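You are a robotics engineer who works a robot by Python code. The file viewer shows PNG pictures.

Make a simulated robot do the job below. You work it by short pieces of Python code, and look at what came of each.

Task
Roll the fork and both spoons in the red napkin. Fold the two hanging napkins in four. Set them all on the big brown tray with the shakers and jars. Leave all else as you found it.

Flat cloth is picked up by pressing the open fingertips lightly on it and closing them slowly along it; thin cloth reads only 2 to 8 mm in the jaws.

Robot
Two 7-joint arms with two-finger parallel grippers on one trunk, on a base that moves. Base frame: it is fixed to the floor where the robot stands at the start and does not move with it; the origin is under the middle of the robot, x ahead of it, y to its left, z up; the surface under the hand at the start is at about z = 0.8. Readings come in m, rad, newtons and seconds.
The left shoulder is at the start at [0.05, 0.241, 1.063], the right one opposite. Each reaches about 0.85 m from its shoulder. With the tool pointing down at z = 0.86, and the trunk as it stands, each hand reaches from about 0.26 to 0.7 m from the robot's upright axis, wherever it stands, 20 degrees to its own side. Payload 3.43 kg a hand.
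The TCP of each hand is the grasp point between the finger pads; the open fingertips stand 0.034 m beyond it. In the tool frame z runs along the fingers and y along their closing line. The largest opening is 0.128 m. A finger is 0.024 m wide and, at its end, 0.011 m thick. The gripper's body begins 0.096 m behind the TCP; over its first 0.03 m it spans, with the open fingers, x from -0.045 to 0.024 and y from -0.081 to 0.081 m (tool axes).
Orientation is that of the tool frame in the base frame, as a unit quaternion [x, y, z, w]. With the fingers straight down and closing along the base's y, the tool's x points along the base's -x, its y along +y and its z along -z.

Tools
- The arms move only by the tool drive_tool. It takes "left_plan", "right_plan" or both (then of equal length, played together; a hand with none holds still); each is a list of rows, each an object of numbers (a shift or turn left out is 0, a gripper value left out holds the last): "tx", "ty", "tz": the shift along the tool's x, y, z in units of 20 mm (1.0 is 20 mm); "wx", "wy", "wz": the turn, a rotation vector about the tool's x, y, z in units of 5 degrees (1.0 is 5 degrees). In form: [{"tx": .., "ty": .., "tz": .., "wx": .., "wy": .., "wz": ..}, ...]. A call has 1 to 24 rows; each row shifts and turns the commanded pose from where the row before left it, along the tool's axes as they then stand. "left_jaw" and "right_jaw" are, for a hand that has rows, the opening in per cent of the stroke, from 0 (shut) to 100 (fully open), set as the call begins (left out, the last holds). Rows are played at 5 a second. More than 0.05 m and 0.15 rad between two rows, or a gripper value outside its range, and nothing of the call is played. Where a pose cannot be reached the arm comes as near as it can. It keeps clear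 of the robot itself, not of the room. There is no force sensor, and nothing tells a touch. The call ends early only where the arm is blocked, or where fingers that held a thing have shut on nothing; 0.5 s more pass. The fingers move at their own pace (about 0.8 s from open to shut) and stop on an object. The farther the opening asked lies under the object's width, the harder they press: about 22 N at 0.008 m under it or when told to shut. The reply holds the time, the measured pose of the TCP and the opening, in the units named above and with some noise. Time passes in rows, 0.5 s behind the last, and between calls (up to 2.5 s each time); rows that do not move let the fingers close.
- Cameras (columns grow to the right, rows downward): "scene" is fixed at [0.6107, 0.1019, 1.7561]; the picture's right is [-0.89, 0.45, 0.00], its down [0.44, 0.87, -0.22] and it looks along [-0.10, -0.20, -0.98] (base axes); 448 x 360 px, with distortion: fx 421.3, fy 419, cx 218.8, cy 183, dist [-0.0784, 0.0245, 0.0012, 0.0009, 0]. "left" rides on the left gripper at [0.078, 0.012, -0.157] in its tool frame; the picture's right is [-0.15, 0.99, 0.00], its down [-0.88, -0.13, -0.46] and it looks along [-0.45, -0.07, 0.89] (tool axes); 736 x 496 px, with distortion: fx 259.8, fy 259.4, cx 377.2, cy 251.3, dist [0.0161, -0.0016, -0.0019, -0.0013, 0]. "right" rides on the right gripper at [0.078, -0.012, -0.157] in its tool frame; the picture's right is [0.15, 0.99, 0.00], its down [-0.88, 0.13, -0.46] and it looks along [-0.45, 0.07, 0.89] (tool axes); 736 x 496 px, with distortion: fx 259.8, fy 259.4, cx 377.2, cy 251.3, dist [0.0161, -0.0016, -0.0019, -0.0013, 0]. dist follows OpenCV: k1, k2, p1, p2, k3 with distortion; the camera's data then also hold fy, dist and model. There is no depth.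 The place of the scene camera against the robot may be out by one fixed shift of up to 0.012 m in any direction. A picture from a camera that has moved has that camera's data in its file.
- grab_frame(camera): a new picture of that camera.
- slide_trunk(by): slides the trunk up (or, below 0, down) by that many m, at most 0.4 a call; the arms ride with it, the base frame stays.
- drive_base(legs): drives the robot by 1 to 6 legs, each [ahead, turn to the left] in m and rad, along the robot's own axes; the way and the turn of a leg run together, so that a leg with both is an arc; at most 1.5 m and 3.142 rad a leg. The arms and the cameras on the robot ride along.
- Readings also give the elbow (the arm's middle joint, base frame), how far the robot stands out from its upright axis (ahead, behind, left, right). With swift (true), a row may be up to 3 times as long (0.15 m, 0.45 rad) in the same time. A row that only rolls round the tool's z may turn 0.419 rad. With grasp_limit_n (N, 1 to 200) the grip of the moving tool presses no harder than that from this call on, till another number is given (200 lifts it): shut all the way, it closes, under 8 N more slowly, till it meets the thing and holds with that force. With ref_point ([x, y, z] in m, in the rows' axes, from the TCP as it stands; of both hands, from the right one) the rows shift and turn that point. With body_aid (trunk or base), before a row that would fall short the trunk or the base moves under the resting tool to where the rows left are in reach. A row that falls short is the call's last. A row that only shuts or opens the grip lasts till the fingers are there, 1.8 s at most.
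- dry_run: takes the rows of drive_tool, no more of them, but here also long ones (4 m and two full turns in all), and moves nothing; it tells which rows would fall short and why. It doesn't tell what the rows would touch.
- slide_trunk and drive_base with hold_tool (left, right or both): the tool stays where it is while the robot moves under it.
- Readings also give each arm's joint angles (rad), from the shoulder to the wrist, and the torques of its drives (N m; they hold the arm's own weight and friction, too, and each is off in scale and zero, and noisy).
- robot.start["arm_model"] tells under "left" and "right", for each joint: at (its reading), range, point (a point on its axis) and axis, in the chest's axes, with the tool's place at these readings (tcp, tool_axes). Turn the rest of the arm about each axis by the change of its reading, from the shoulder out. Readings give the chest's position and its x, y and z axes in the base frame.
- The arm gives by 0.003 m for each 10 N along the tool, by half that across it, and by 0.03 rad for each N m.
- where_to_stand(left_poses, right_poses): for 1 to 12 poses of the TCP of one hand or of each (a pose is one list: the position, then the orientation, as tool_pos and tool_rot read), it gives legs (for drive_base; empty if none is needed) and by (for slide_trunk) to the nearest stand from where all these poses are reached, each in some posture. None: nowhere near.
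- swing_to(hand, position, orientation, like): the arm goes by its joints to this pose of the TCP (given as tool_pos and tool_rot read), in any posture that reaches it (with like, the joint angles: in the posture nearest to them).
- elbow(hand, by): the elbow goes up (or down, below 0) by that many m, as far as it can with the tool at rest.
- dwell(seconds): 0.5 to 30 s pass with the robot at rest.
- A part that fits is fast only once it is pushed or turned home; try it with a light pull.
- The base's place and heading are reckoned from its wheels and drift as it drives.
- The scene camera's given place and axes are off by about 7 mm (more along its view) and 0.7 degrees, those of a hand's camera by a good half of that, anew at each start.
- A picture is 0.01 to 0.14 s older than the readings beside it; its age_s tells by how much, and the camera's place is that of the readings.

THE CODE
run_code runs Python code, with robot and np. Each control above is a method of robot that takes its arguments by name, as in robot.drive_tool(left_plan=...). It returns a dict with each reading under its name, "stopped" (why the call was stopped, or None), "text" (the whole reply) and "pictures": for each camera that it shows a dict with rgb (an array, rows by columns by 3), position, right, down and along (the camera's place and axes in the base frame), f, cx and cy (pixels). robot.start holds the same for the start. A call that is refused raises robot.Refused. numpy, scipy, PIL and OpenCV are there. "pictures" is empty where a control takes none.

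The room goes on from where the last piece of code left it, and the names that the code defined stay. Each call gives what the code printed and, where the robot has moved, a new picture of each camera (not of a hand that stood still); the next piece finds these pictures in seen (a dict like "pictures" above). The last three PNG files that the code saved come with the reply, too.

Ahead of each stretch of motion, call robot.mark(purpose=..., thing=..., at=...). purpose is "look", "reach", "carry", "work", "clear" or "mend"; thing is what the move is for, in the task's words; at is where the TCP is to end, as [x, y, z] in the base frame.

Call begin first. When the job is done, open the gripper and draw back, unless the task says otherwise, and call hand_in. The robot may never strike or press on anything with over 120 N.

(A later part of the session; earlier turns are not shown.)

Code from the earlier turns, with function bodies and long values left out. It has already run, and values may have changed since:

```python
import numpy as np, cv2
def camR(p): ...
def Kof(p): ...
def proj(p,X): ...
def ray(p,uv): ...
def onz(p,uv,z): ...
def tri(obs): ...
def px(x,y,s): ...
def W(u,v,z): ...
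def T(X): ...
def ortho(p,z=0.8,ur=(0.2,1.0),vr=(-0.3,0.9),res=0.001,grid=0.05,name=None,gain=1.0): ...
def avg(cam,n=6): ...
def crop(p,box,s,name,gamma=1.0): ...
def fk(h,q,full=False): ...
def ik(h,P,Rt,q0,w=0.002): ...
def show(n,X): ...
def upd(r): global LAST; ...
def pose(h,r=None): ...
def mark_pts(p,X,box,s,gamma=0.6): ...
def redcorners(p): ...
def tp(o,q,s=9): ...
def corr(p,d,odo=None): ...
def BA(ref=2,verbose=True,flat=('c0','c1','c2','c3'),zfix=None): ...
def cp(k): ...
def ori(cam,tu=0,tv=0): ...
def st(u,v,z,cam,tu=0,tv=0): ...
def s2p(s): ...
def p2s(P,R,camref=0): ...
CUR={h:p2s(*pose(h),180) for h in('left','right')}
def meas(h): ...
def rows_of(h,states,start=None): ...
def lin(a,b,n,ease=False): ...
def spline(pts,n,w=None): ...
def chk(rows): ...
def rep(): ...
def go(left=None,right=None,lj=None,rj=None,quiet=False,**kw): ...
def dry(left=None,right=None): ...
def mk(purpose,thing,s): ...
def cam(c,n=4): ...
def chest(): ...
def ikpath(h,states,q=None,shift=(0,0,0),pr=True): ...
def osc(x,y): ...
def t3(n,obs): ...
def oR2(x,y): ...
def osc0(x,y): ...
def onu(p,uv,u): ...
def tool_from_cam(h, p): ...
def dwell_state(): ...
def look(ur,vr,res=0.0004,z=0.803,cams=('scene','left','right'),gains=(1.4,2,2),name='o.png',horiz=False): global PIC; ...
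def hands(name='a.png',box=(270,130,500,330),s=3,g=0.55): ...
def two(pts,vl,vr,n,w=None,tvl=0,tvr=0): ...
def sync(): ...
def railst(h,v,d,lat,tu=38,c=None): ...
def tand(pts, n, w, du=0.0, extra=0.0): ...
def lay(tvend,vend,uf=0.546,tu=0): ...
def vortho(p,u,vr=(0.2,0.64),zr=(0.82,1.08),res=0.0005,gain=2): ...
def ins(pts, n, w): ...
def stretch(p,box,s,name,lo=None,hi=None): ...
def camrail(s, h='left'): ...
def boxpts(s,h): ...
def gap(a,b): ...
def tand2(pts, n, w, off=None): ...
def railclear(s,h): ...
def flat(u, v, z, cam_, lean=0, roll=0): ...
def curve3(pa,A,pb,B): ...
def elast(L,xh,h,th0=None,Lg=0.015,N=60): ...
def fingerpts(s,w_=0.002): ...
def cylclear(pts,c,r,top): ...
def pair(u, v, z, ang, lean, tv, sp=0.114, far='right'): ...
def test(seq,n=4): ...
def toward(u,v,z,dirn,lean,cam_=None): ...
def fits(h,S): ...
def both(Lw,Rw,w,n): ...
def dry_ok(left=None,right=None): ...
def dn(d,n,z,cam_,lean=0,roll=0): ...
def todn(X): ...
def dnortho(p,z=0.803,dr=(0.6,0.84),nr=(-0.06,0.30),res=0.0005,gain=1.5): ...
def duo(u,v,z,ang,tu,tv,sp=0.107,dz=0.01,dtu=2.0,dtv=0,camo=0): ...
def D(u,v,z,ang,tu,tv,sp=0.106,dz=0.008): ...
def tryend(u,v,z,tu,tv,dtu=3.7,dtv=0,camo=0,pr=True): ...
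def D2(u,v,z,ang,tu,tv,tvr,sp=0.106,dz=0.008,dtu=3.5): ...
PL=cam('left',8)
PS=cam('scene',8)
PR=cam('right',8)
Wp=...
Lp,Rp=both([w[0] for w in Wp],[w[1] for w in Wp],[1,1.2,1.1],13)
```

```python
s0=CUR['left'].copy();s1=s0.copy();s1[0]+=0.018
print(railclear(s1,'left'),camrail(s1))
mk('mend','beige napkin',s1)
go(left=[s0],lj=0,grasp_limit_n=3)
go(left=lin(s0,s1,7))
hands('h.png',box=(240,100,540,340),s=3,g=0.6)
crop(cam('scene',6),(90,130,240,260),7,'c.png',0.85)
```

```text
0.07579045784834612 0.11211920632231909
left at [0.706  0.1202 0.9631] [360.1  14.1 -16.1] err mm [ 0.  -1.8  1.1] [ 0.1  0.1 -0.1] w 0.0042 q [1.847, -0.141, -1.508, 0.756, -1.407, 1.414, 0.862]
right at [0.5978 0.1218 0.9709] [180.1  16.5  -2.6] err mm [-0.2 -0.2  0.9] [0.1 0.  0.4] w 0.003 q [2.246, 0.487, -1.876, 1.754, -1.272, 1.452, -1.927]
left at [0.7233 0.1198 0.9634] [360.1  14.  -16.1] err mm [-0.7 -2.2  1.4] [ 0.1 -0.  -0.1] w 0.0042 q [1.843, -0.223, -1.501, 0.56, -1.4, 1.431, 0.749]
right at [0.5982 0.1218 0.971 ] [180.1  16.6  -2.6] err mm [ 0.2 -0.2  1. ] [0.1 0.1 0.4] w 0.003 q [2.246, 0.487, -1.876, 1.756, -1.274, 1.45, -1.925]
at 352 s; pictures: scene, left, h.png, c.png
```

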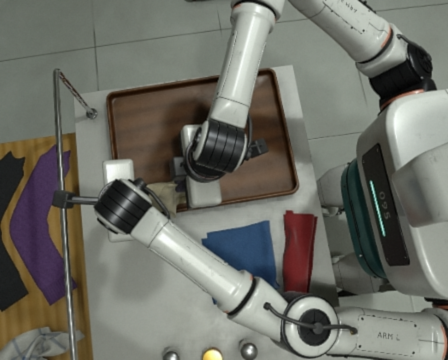

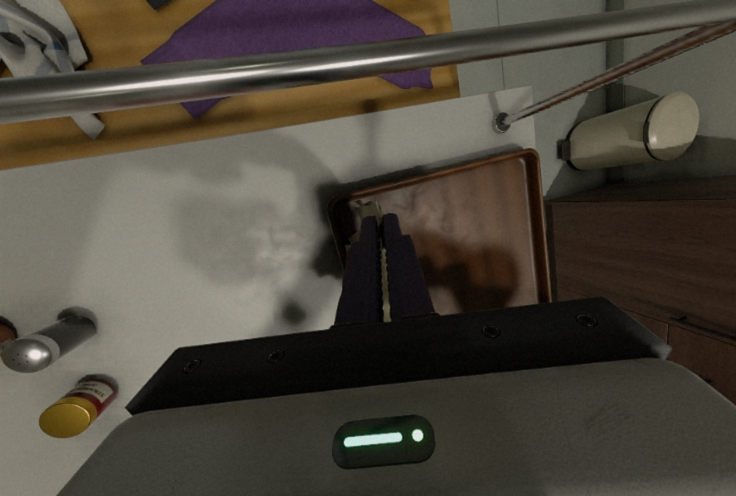

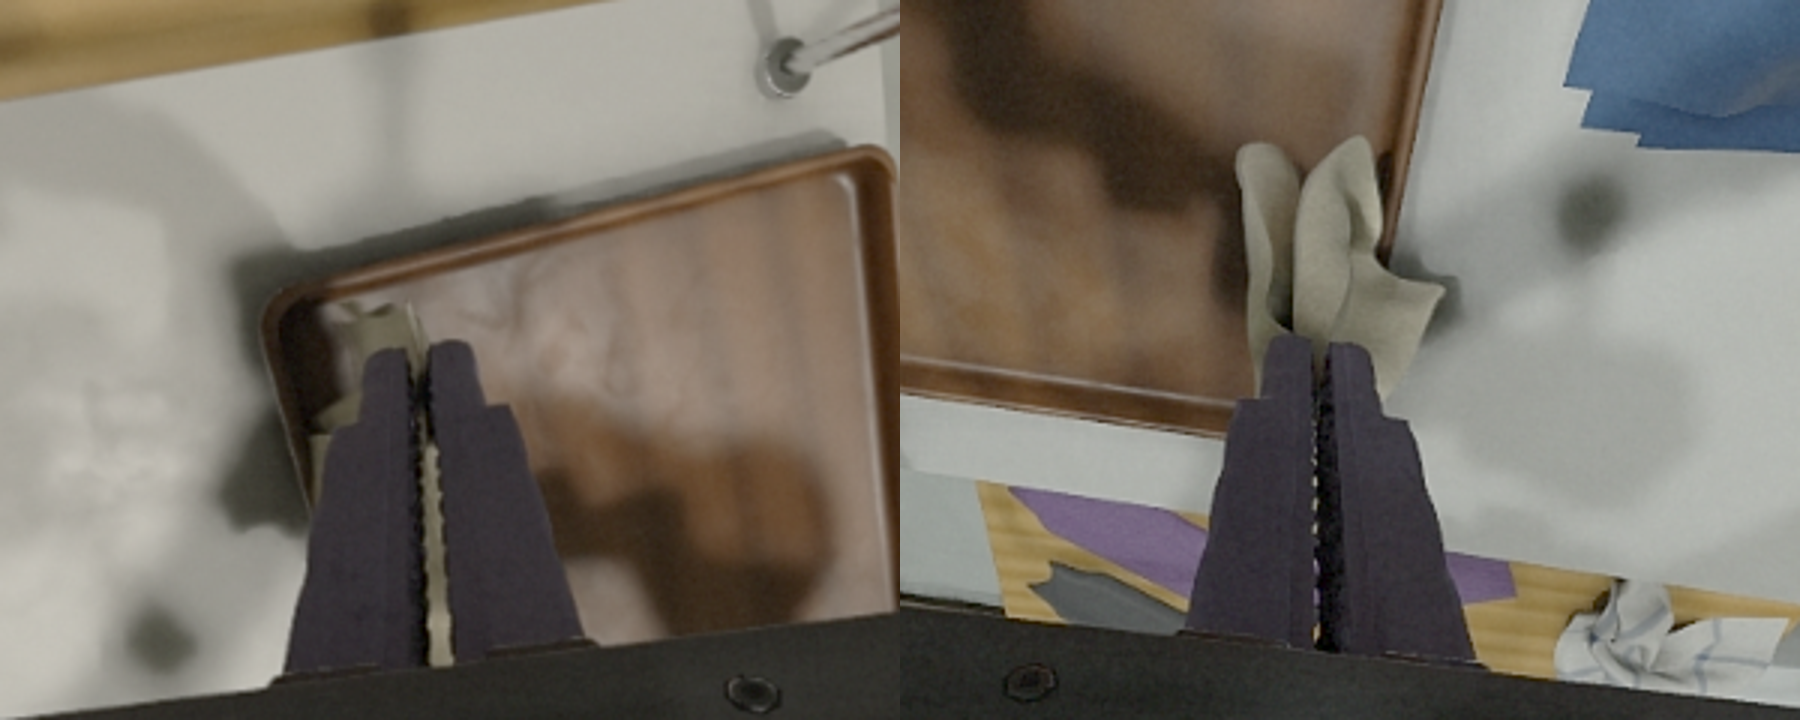

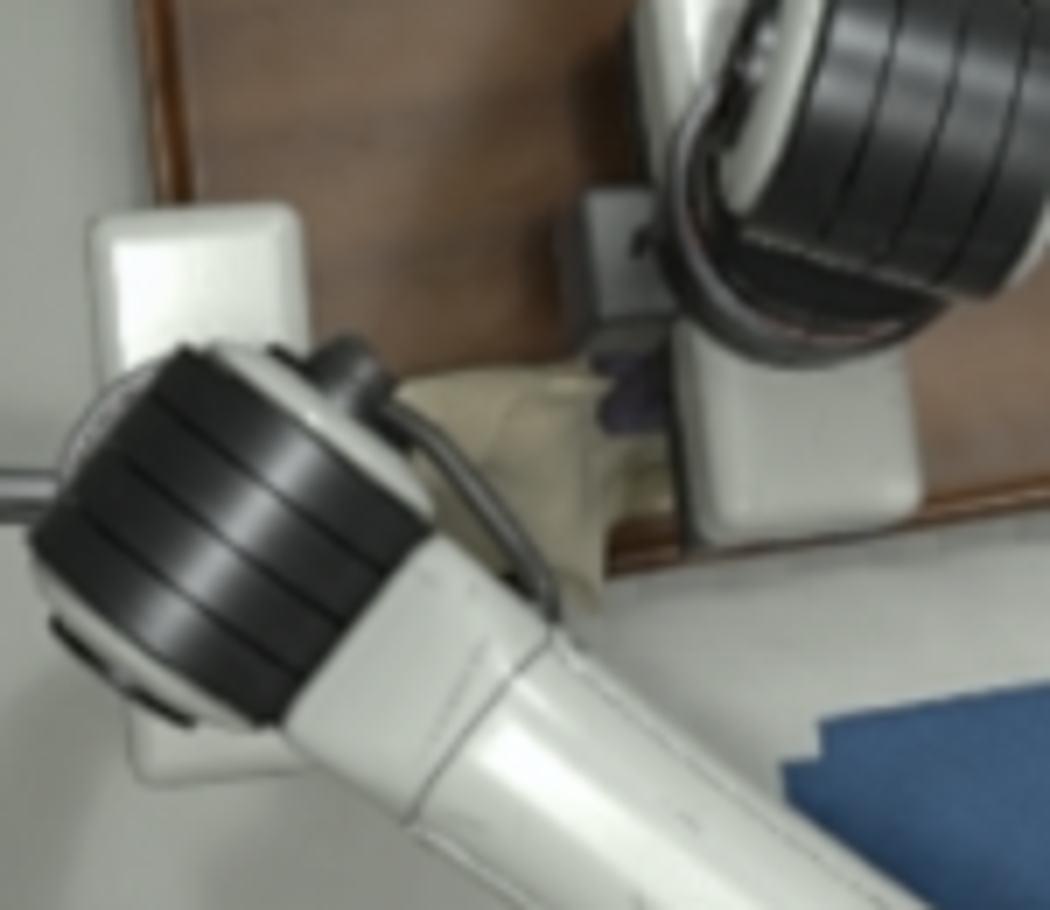

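```python
def D3(u,v,z,tu,tv,tur,tvr,dz): return st(u,v,z,360,tu,tv),st(u-0.1245,v,z+dz,180,tur,tvr)
Wp=[D3(0.7235,0.117,0.946,15,-17.5,16.5,-2,0.005),D3(0.7235,0.099,0.933,16,-19.5,16.5,0,0.003),D3(0.7235,0.077,0.913,17,-22,17,3,0.002),D3(0.7235,0.035,0.866,18.5,-28,17,10,0),D3(0.7235,0.0,0.832,20,-33,17,18,-0.006)]
Lp,Rp=both([w[0] for w in Wp],[w[1] for w in Wp],[0.8,0.9,1,1.7,1.6],18)
print(len(Lp),min(railclear(s,'left') for s in Lp),min(gap(a,b) for a,b in zip(Lp,Rp)))
if min(gap(a,b) for a,b in zip(Lp,Rp))>0.011 and dry_ok(Lp,Rp):
    mk('carry','beige napkin',Wp[-1][0])
    go(left=Lp,right=Rp,lj=0,rj=0,grasp_limit_n=200)
    hands('h.png',box=(160,100,560,340),s=2,g=0.6)
    look((0.54,0.78),(-0.08,0.18),res=0.0005,z=0.806,horiz=True)
```

```text
18 0.03133802462433912 0.022011689757542405
every row is in reach
left at [ 0.7237 -0.0015  0.8333] [360.   20.  -32.9] err mm [ 0.2 -1.5  1.3] [-0.  -0.   0.1] w 0.0034 q [1.522, -0.281, -1.536, 0.658, -1.503, 0.913, 0.759]
right at [ 0.5994 -0.0001  0.8267] [179.8  17.1  18.1] err mm [ 0.4 -0.1  0.7] [-0.2  0.1  0.1] w 0.003 q [1.965, 1.155, -2.011, 1.99, -1.449, 1.007, -2.37]
at 356 s; pictures: scene, right, left, h.png, o.png
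```

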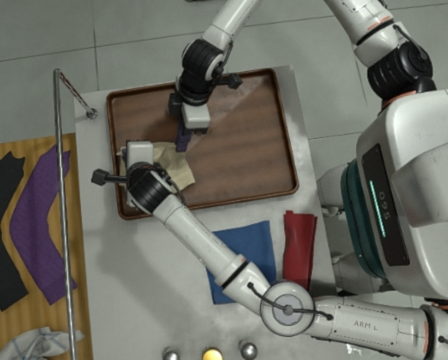

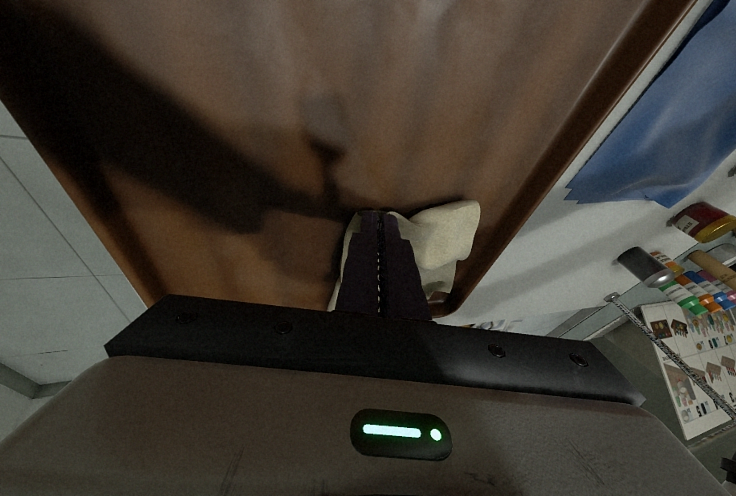

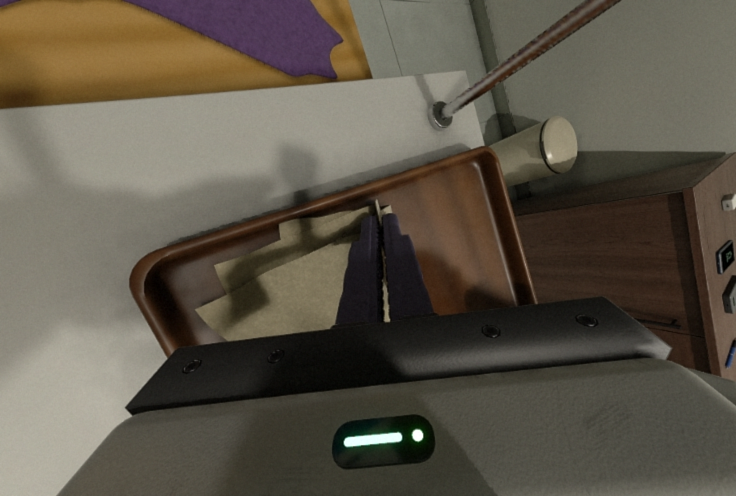

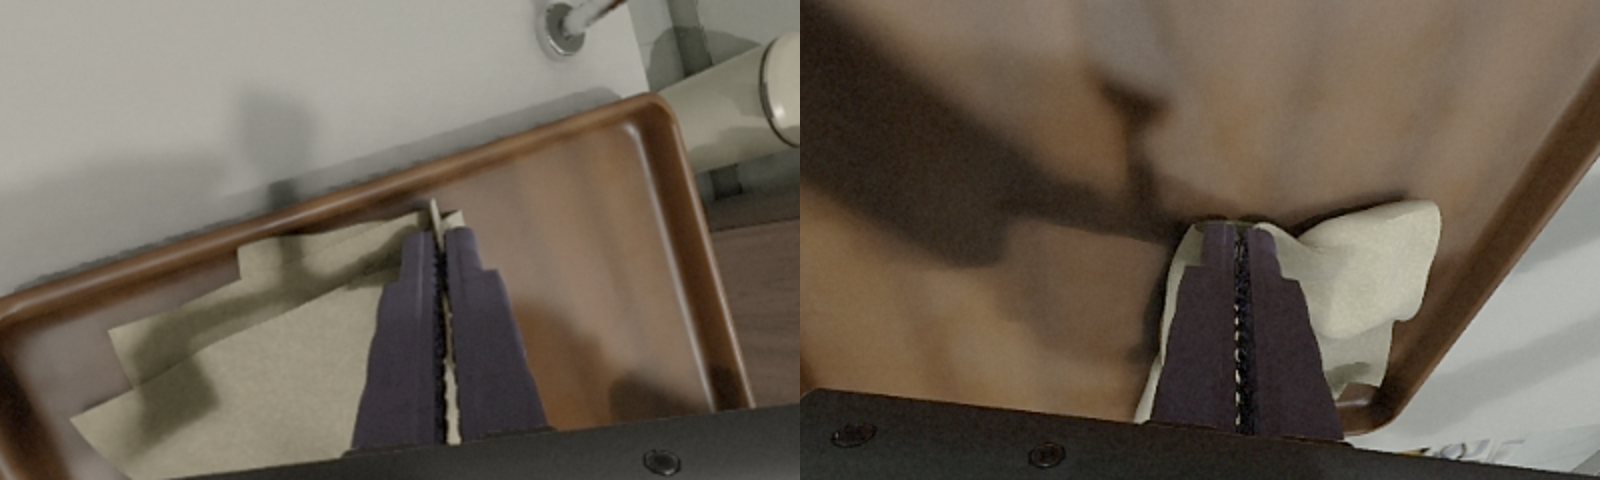

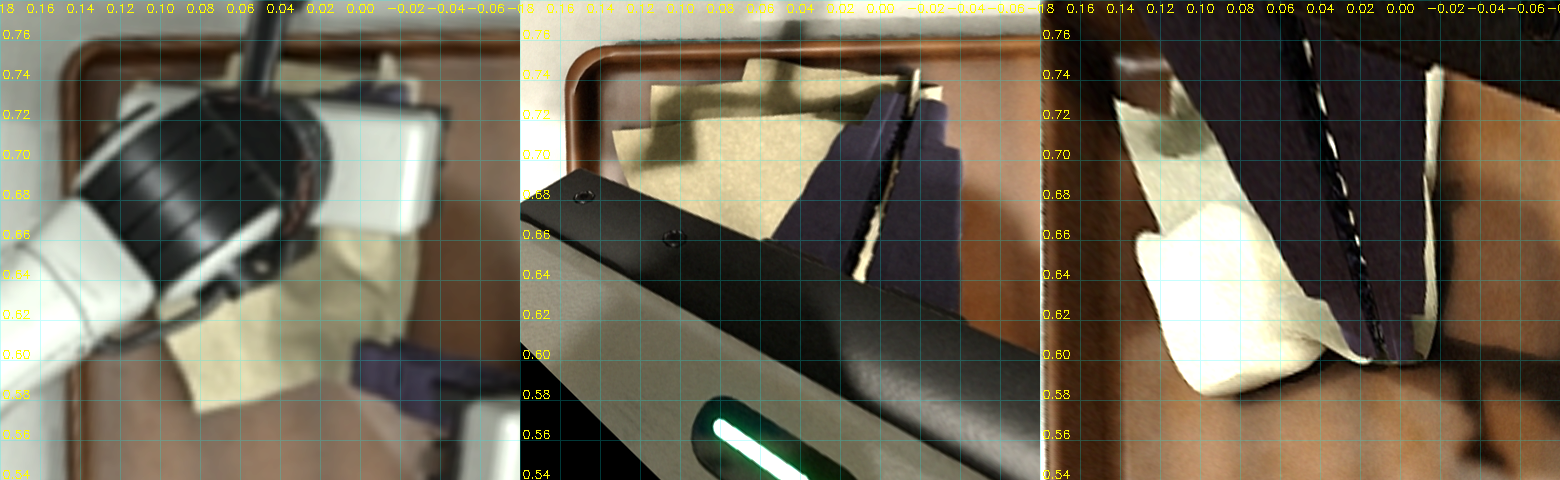

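```python
L1=st(0.7215,-0.004,0.855,360,20,-33.5);L2=st(0.719,-0.012,0.874,360,20,-35)
R1=st(0.599,-0.001,0.833,180,17,18);R2=st(0.599,-0.002,0.840,180,17,18)
L3=st(0.718,-0.042,0.832,357,20,-40);R3=st(0.599,-0.012,0.826,180,17,22)
Lp,Rp=both([L1,L2],[R1,R2],[1,1],7)
print([round(float(np.linalg.norm(a[:3]-b[:3])),4) for a,b in zip([CUR['left']]+Lp+[L3],[CUR['right']]+Rp+[R3])],min(railclear(s,'left') for s in Lp+[L3]),gap(L3,R3))
if dry_ok(Lp+lin(L2,L3,4),Rp+lin(R2,R3,4)):
    mk('mend','beige napkin',L3)
    go(left=Lp,right=Rp)
    hands('h.png',box=(160,100,560,340),s=2,g=0.6)
    look((0.54,0.78),(-0.08,0.18),res=0.0005,z=0.806,horiz=True)
```

```text
[0.1246, 0.1245, 0.1244, 0.1245, 0.1246, 0.1247, 0.1249, 0.1251, 0.1229] 0.03533994615152797 0.017826028801836778
left hand would fall short: row 9, 10, 11 (row 9: the arm would meet the robot's body; short by 0.008 m and 0.017 rad; no clear posture reaches the last pose from here; it does with the base 0.1 m ahead and 0.0 to the left; it does with the tool turned by [-0.14, -0.175, 0.157] rad about the base axes; with body_aid the robot looks for a place from which the rows are in reach)
at 356 s; pictures: scene
```

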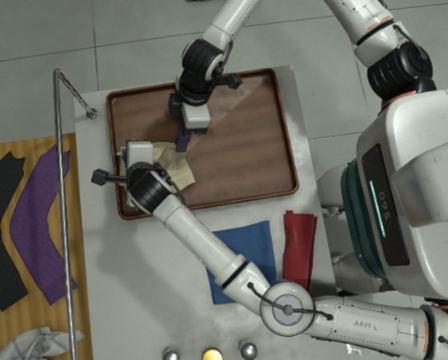

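```python
def lowest(s,h,w=0.003):
    return min(T(p)[2] for p in boxpts(s,h)), min(p[2] for p in fingerpts(s,w))
for v_,tu_,tv_ in[(-0.042,20,-45),(-0.042,20,-49),(-0.042,26,-42),(-0.042,26,-45),(-0.035,22,-42),(-0.035,24,-40),(-0.03,22,-40)]:
    L3=st(0.718,v_,0.832,360,tu_,tv_);L2=st(0.719,-0.012,0.874,360,(20+tu_)/2,(tv_-33)/2)
    Lp,Rp=both([L2,L3],[R2,R3],[1,1],10)
    t=robot.dry_run(left_plan=rows_of('left',Lp),right_plan=rows_of('right',Rp))['text']
    print(v_,tu_,tv_,round(gap(L3,R3),3),np.round(lowest(L3,'left'),3),t[:110])
```

```text
-0.042 20 -45 0.019 [0.805 0.82 ] every row is in reach
-0.042 20 -49 0.026 [0.803 0.819] every row is in reach
-0.042 26 -42 0.015 [0.806 0.819] every row is in reach
-0.042 26 -45 0.016 [0.804 0.819] every row is in reach
-0.035 22 -42 0.013 [0.806 0.82 ] every row is in reach
-0.035 24 -40 0.012 [0.807 0.82 ] every row is in reach
-0.03 22 -40 0.012 [0.807 0.82 ] every row is in reach
at 356 s; pictures: scene
```

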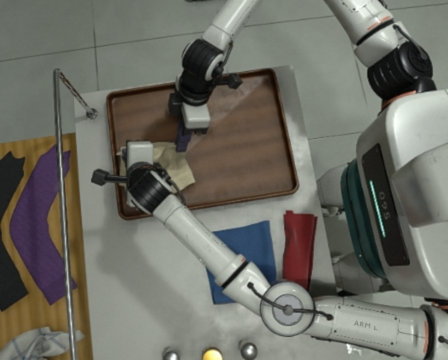

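```python
L1=st(0.7215,-0.004,0.855,360,20.5,-34.5);L2=st(0.7185,-0.012,0.874,360,21,-37)
Lp,Rp=both([L1,L2],[R1,R2],[1,1],7)
if dry_ok(Lp,Rp):
    mk('mend','beige napkin',st(0.718,-0.04,0.832,360,22,-44))
    go(left=Lp,right=Rp)
    hands('h.png',box=(160,100,560,340),s=2,g=0.6)
    look((0.54,0.78),(-0.08,0.18),res=0.0005,z=0.806,horiz=True)
```

```text
every row is in reach
left at [ 0.7184 -0.0133  0.8753] [359.7  20.7 -37. ] err mm [-0.1 -1.3  1.3] [-0.3 -0.3  0. ] w 0.0034 q [1.566, -0.25, -1.489, 0.721, -1.477, 0.911, 0.761]
right at [ 0.5993 -0.0025  0.8407] [179.8  17.1  18.1] err mm [ 0.3 -0.5  0.7] [-0.2  0.1  0.1] w 0.003 q [1.986, 1.162, -1.99, 1.986, -1.424, 1.044, -2.381]
at 358 s; pictures: scene, right, left, h.png, o.png
```

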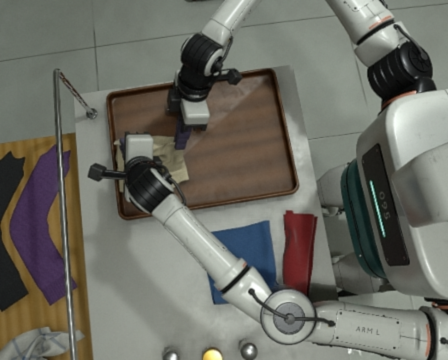

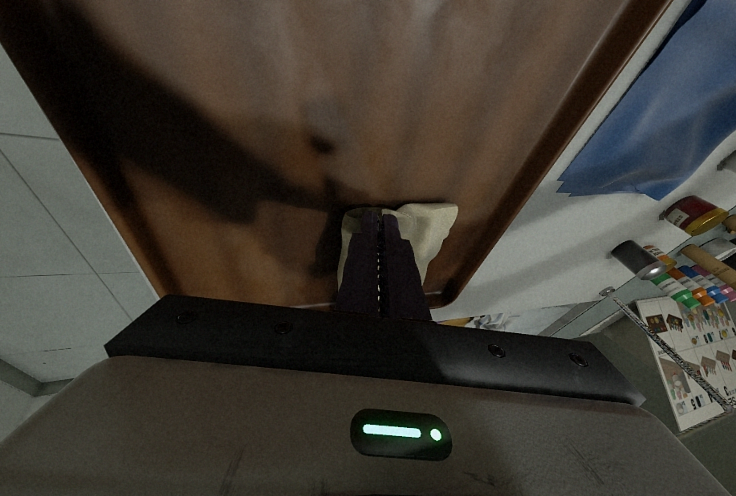

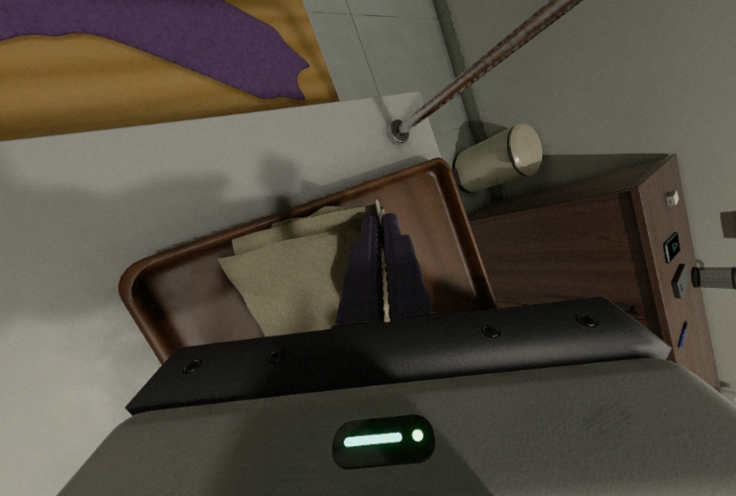

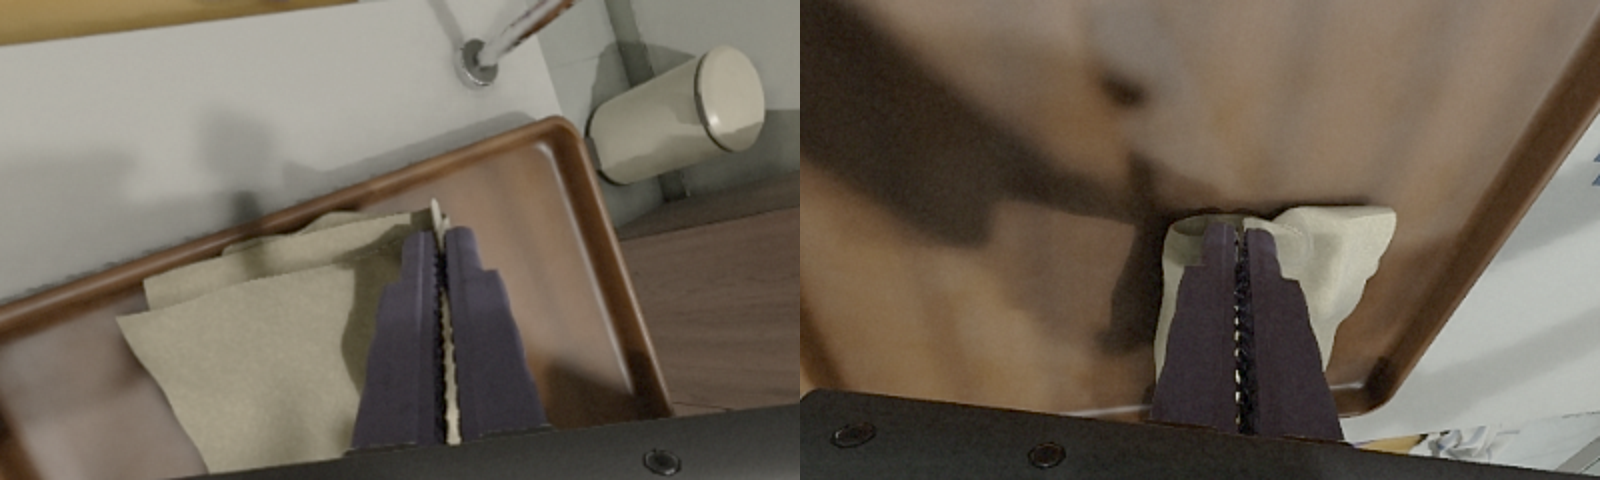

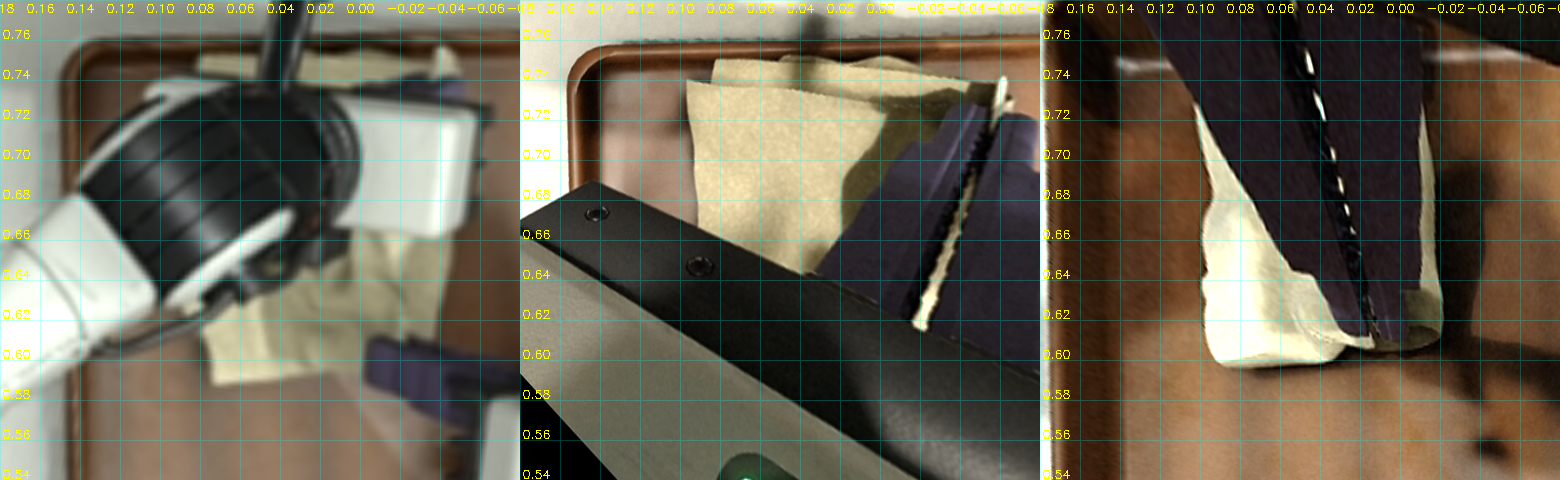

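```python
def D4(u,v,z,tu,tv,vr,zr,tur,tvr,sp=0.1243):
    du=np.sqrt(sp**2-(v-vr)**2-(z-zr)**2);a=np.degrees(np.arctan2(v-vr,du))*0.7
    return st(u,v,z,360+a,tu,tv),st(u-du,vr,zr,180+a,tur,tvr)
A=[D4(0.719,0.025,0.93,18,-30,0.025,0.922,17,10),D4(0.719,0.09,0.971,16,-20,0.09,0.979,16.5,2),D4(0.719,0.16,0.970,15,-13,0.16,0.982,16.5,-3),D4(0.719,0.182,0.95,15,-11,0.182,0.965,16.5,-4)]
B=[D4(0.719,0.165,0.938,15,-12,0.165,0.955,16.5,-3),D4(0.719,0.128,0.936,15.5,-16,0.128,0.951,16.5,-1),D4(0.719,0.10,0.934,16,-19,0.102,0.935,16.5,2),D4(0.718,0.082,0.922,17,-22,0.091,0.899,17,6),D4(0.717,0.046,0.885,18.5,-27,0.066,0.863,17,12),D4(0.717,0.012,0.838,20,-32,0.038,0.830,17,18)]
Lp,Rp=both([w[0] for w in A+B],[w[1] for w in A+B],[1.3,1.5,1.4,0.8,0.7,1.0,0.9,0.9,1.4,1.6],40)
print(len(Lp),min(railclear(s,'left') for s in Lp),min(gap(a,b) for a,b in zip(Lp,Rp)),np.round([min(np.linalg.norm(a[:3]-b[:3]) for a,b in zip(Lp,Rp)),max(np.linalg.norm(a[:3]-b[:3]) for a,b in zip(Lp,Rp))],4))
ok=dry_ok(Lp,Rp)
print(np.round([gap(a,b) for a,b in zip(Lp,Rp)],3))
```

```text
40 0.04037635752070203 0.008657690046252407 [0.1238 0.1248]
every row is in reach
[0.025 0.026 0.028 0.029 0.028 0.029 0.029 0.028 0.023 0.022 0.025 0.025 0.026 0.028 0.029 0.027 0.026 0.025 0.025 0.026 0.025 0.022 0.021 0.023 0.025 0.025 0.026 0.028
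 0.029 0.027 0.025 0.022 0.019 0.016 0.014 0.01  0.009 0.012 0.011 0.009]
at 358 s; pictures: scene
```

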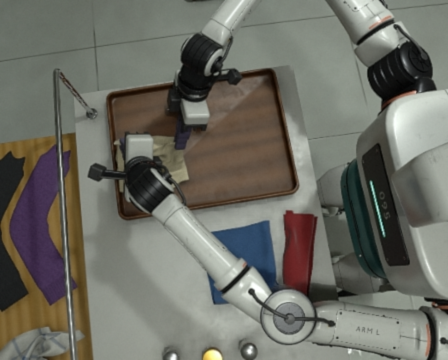

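```python
B=[D4(0.719,0.165,0.938,15,-12,0.165,0.955,16.5,-3),D4(0.719,0.128,0.936,15.5,-16,0.128,0.951,16.5,-1),D4(0.719,0.10,0.934,16,-19,0.102,0.935,17,2),D4(0.718,0.082,0.922,17,-22,0.091,0.899,18.5,6),D4(0.717,0.046,0.885,18,-27.5,0.066,0.863,20.5,12),D4(0.717,0.014,0.840,19,-32.5,0.039,0.831,21,18)]
Lp,Rp=both([w[0] for w in A+B],[w[1] for w in A+B],[1.3,1.5,1.4,0.8,0.7,1.0,0.9,0.9,1.4,1.6],40)
g=min(gap(a,b) for a,b in zip(Lp,Rp));print(g)
if g>0.012 and dry_ok(Lp,Rp):
    mk('mend','beige napkin',B[-1][0])
    go(left=Lp[:17],right=Rp[:17],quiet=True)
    go(left=Lp[17:],right=Rp[17:])
    hands('h.png',box=(160,100,560,340),s=2,g=0.6)
    look((0.54,0.78),(-0.08,0.18),res=0.0005,z=0.806,horiz=True)
```

```text
0.014830283779765618
every row is in reach
left at [0.7171 0.0123 0.8413] [351.9  18.9 -32.2] err mm [ 0.1 -1.7  1.3] [ 0.  -0.1  0.3] w 0.0034 q [1.541, -0.218, -1.529, 0.757, -1.518, 0.949, 0.677]
right at [0.5955 0.0384 0.8313] [171.7  21.2  18. ] err mm [-0.1 -0.6  0.3] [-0.2  0.2  0. ] w 0.003 q [2.007, 1.091, -2.058, 2.094, -1.583, 0.927, -2.026]
at 367 s; pictures: scene, right, left, h.png, o.png
```

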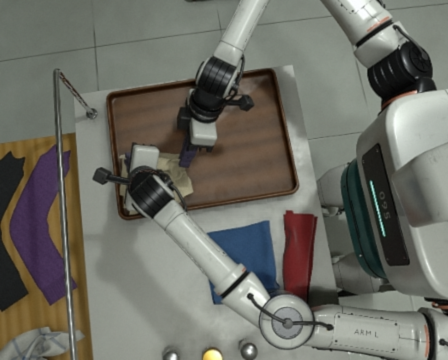

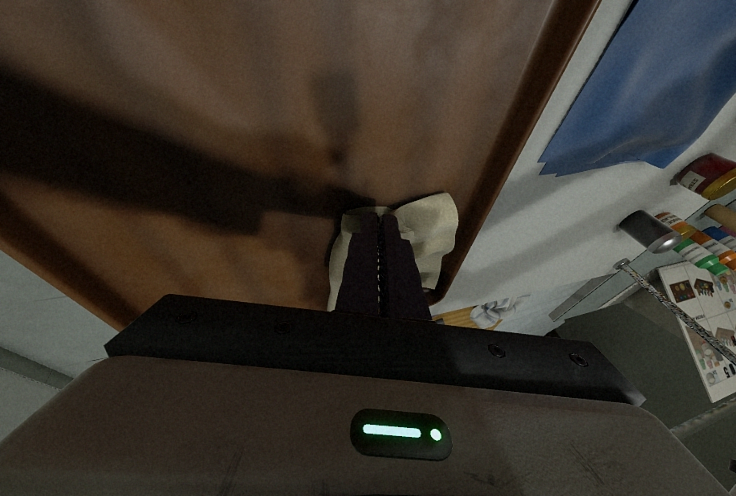

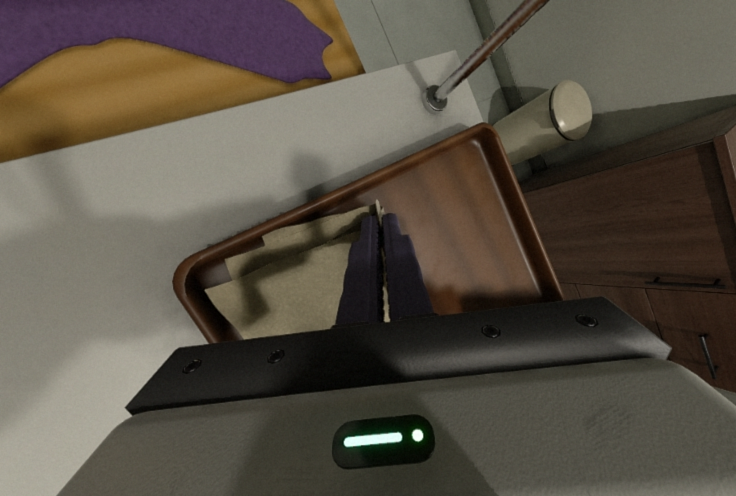

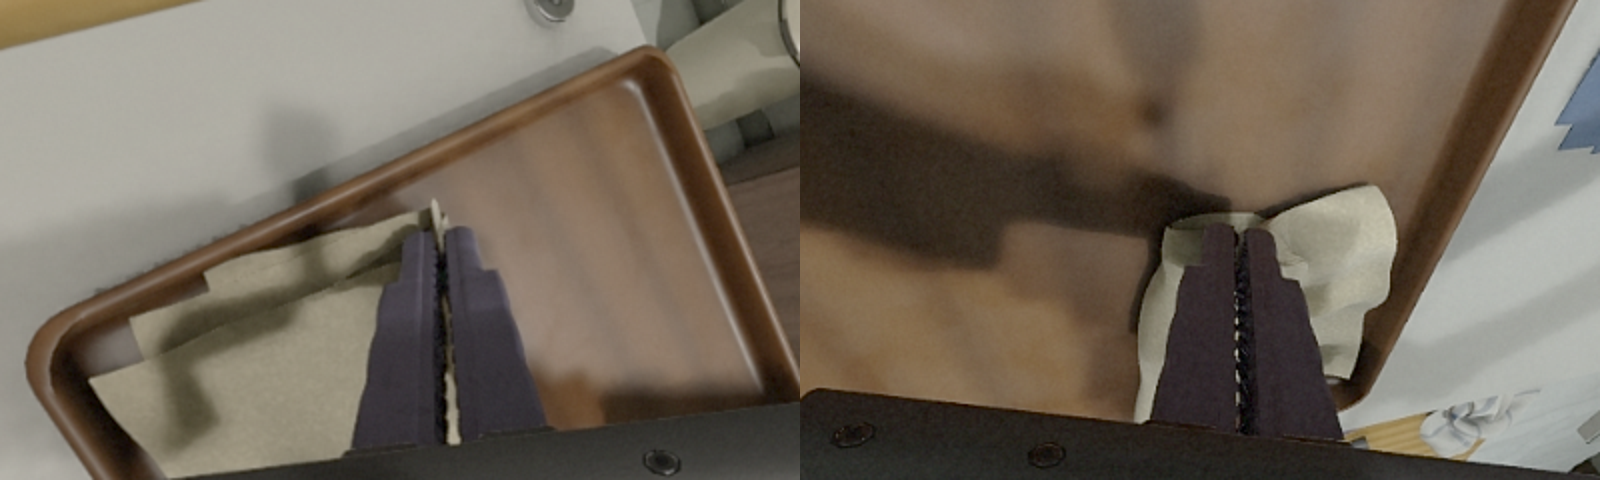

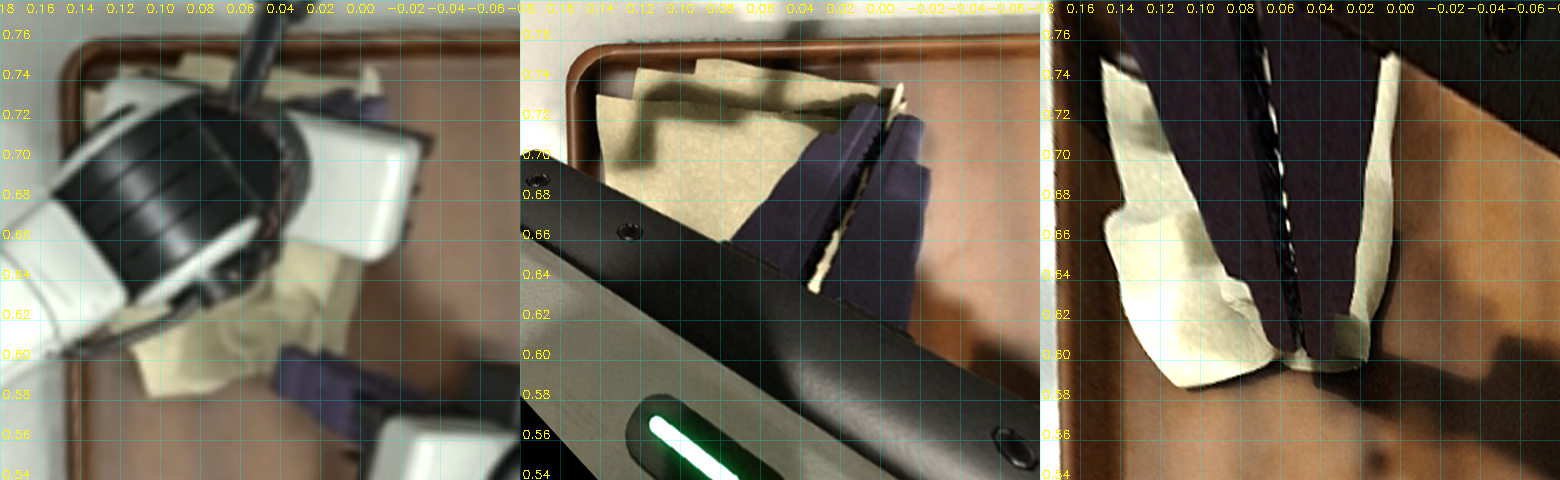

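```python
PL=cam('left',8);PS=cam('scene',8);PR=cam('right',8)
crop(PL,(180,180,420,330),5,'a.png',0.7);crop(PR,(310,170,500,320),6,'b.png',0.6);crop(PS,(100,120,230,230),8,'c.png',0.85)
```

```text
at 367 s; pictures: a.png, b.png, c.png
```

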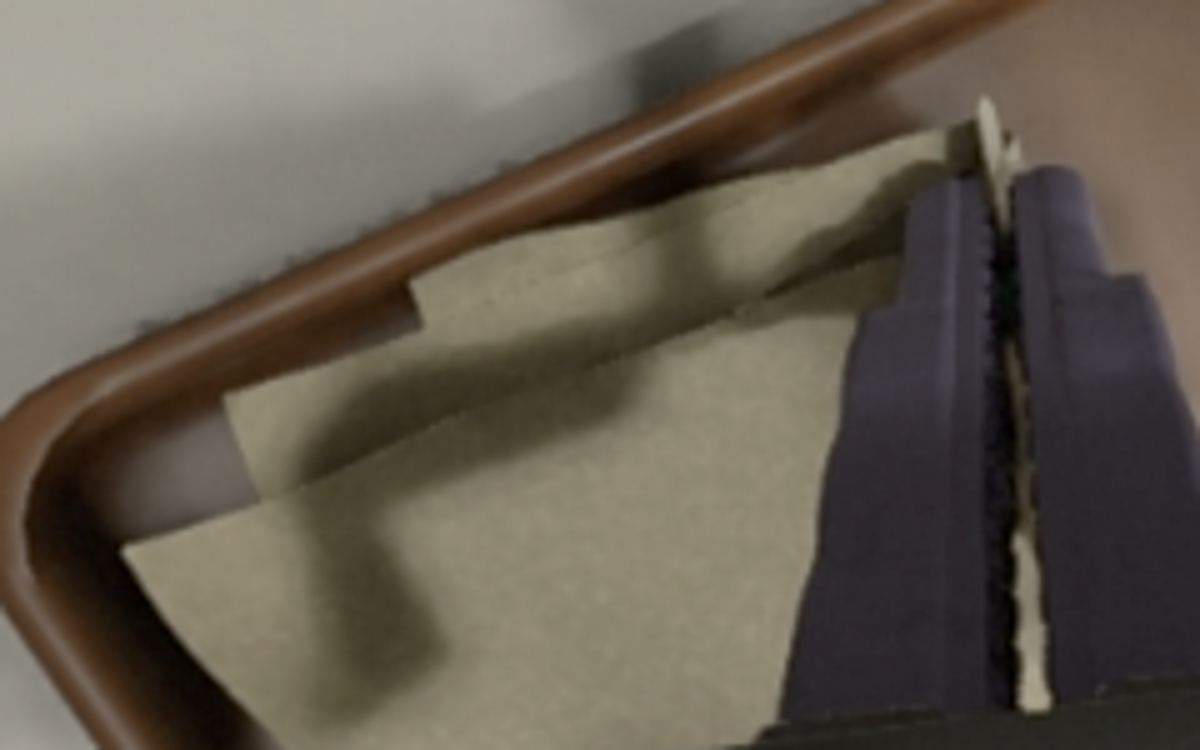

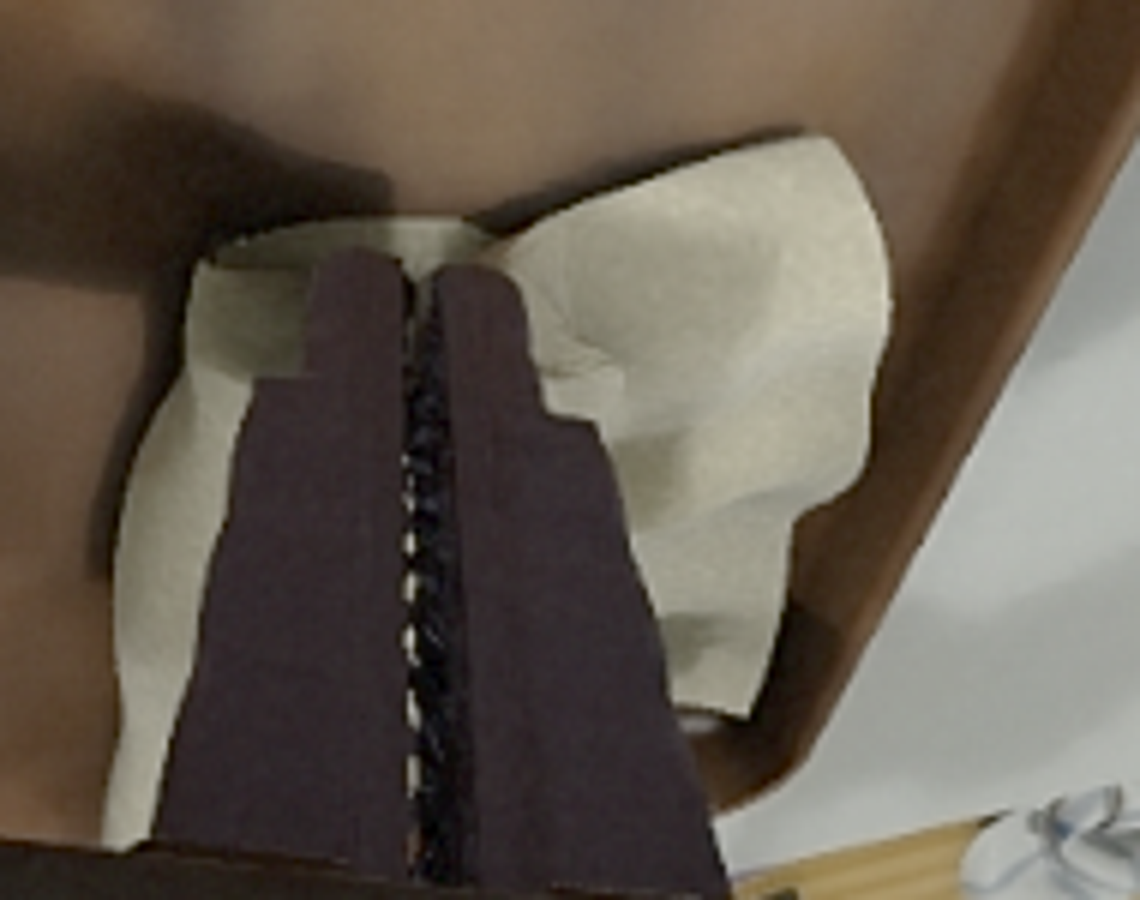

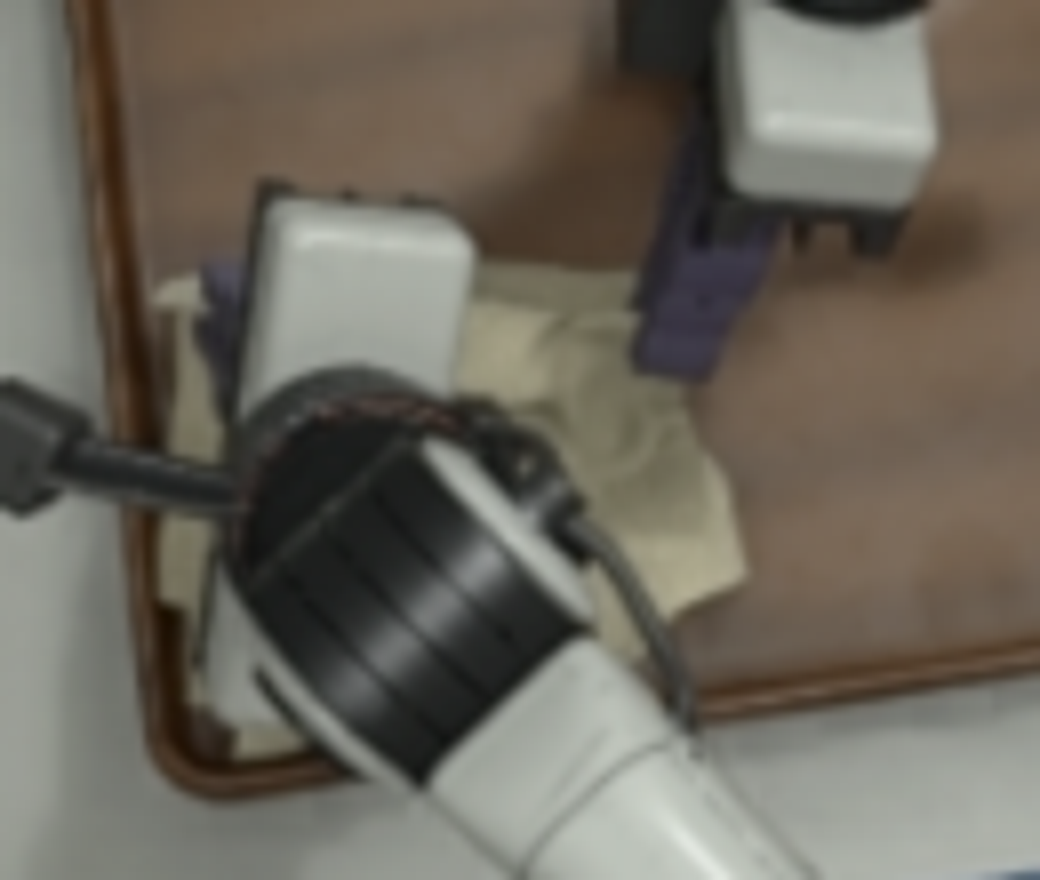

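```python
C=[D4(0.716,0.012,0.862,19,-32.5,0.033,0.836,20.5,18),D4(0.715,0.008,0.886,19,-33.5,0.022,0.846,20,18)]
Lp,Rp=both([w[0] for w in C],[w[1] for w in C],[1,1],8)
g=min(gap(a,b) for a,b in zip(Lp,Rp));print(g,C)
if g>0.012 and dry_ok(Lp,Rp):
    mk('work','beige napkin',st(0.715,-0.025,0.836,352,21,-40))
    go(left=Lp,right=Rp)
    hands('h.png',box=(160,100,560,340),s=2,g=0.6)
    look((0.54,0.78),(-0.08,0.18),res=0.0005,z=0.806,horiz=True)
```

```text
0.013986566366240153 [(array([  0.716    ,   0.012    ,   0.862    , 353.0358473,  19.       , -32.5      ]), array([  0.59627745,   0.033     ,   0.836     , 173.0358473 ,  20.5       ,  18.        ])), (array([  0.715     ,   0.008     ,   0.886     , 355.21760121,  19.        , -33.5       ]), array([  0.59814757,   0.022     ,   0.846     , 175.21760121,  20.        ,  18.        ]))]
every row is in reach
left at [0.7145 0.0058 0.8867] [355.   18.9 -33.4] err mm [-0.5 -2.2  0.7] [-0.2 -0.1  0.1] w 0.0034 q [1.609, -0.227, -1.484, 0.749, -1.484, 1.002, 0.73]
right at [0.5983 0.0213 0.8471] [175.4  20.   18.1] err mm [ 0.1 -0.7  1.1] [ 0.1 -0.   0.1] w 0.003 q [2.032, 1.127, -2.028, 2.054, -1.491, 0.988, -2.19]
at 369 s; pictures: scene, right, left, h.png, o.png
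```

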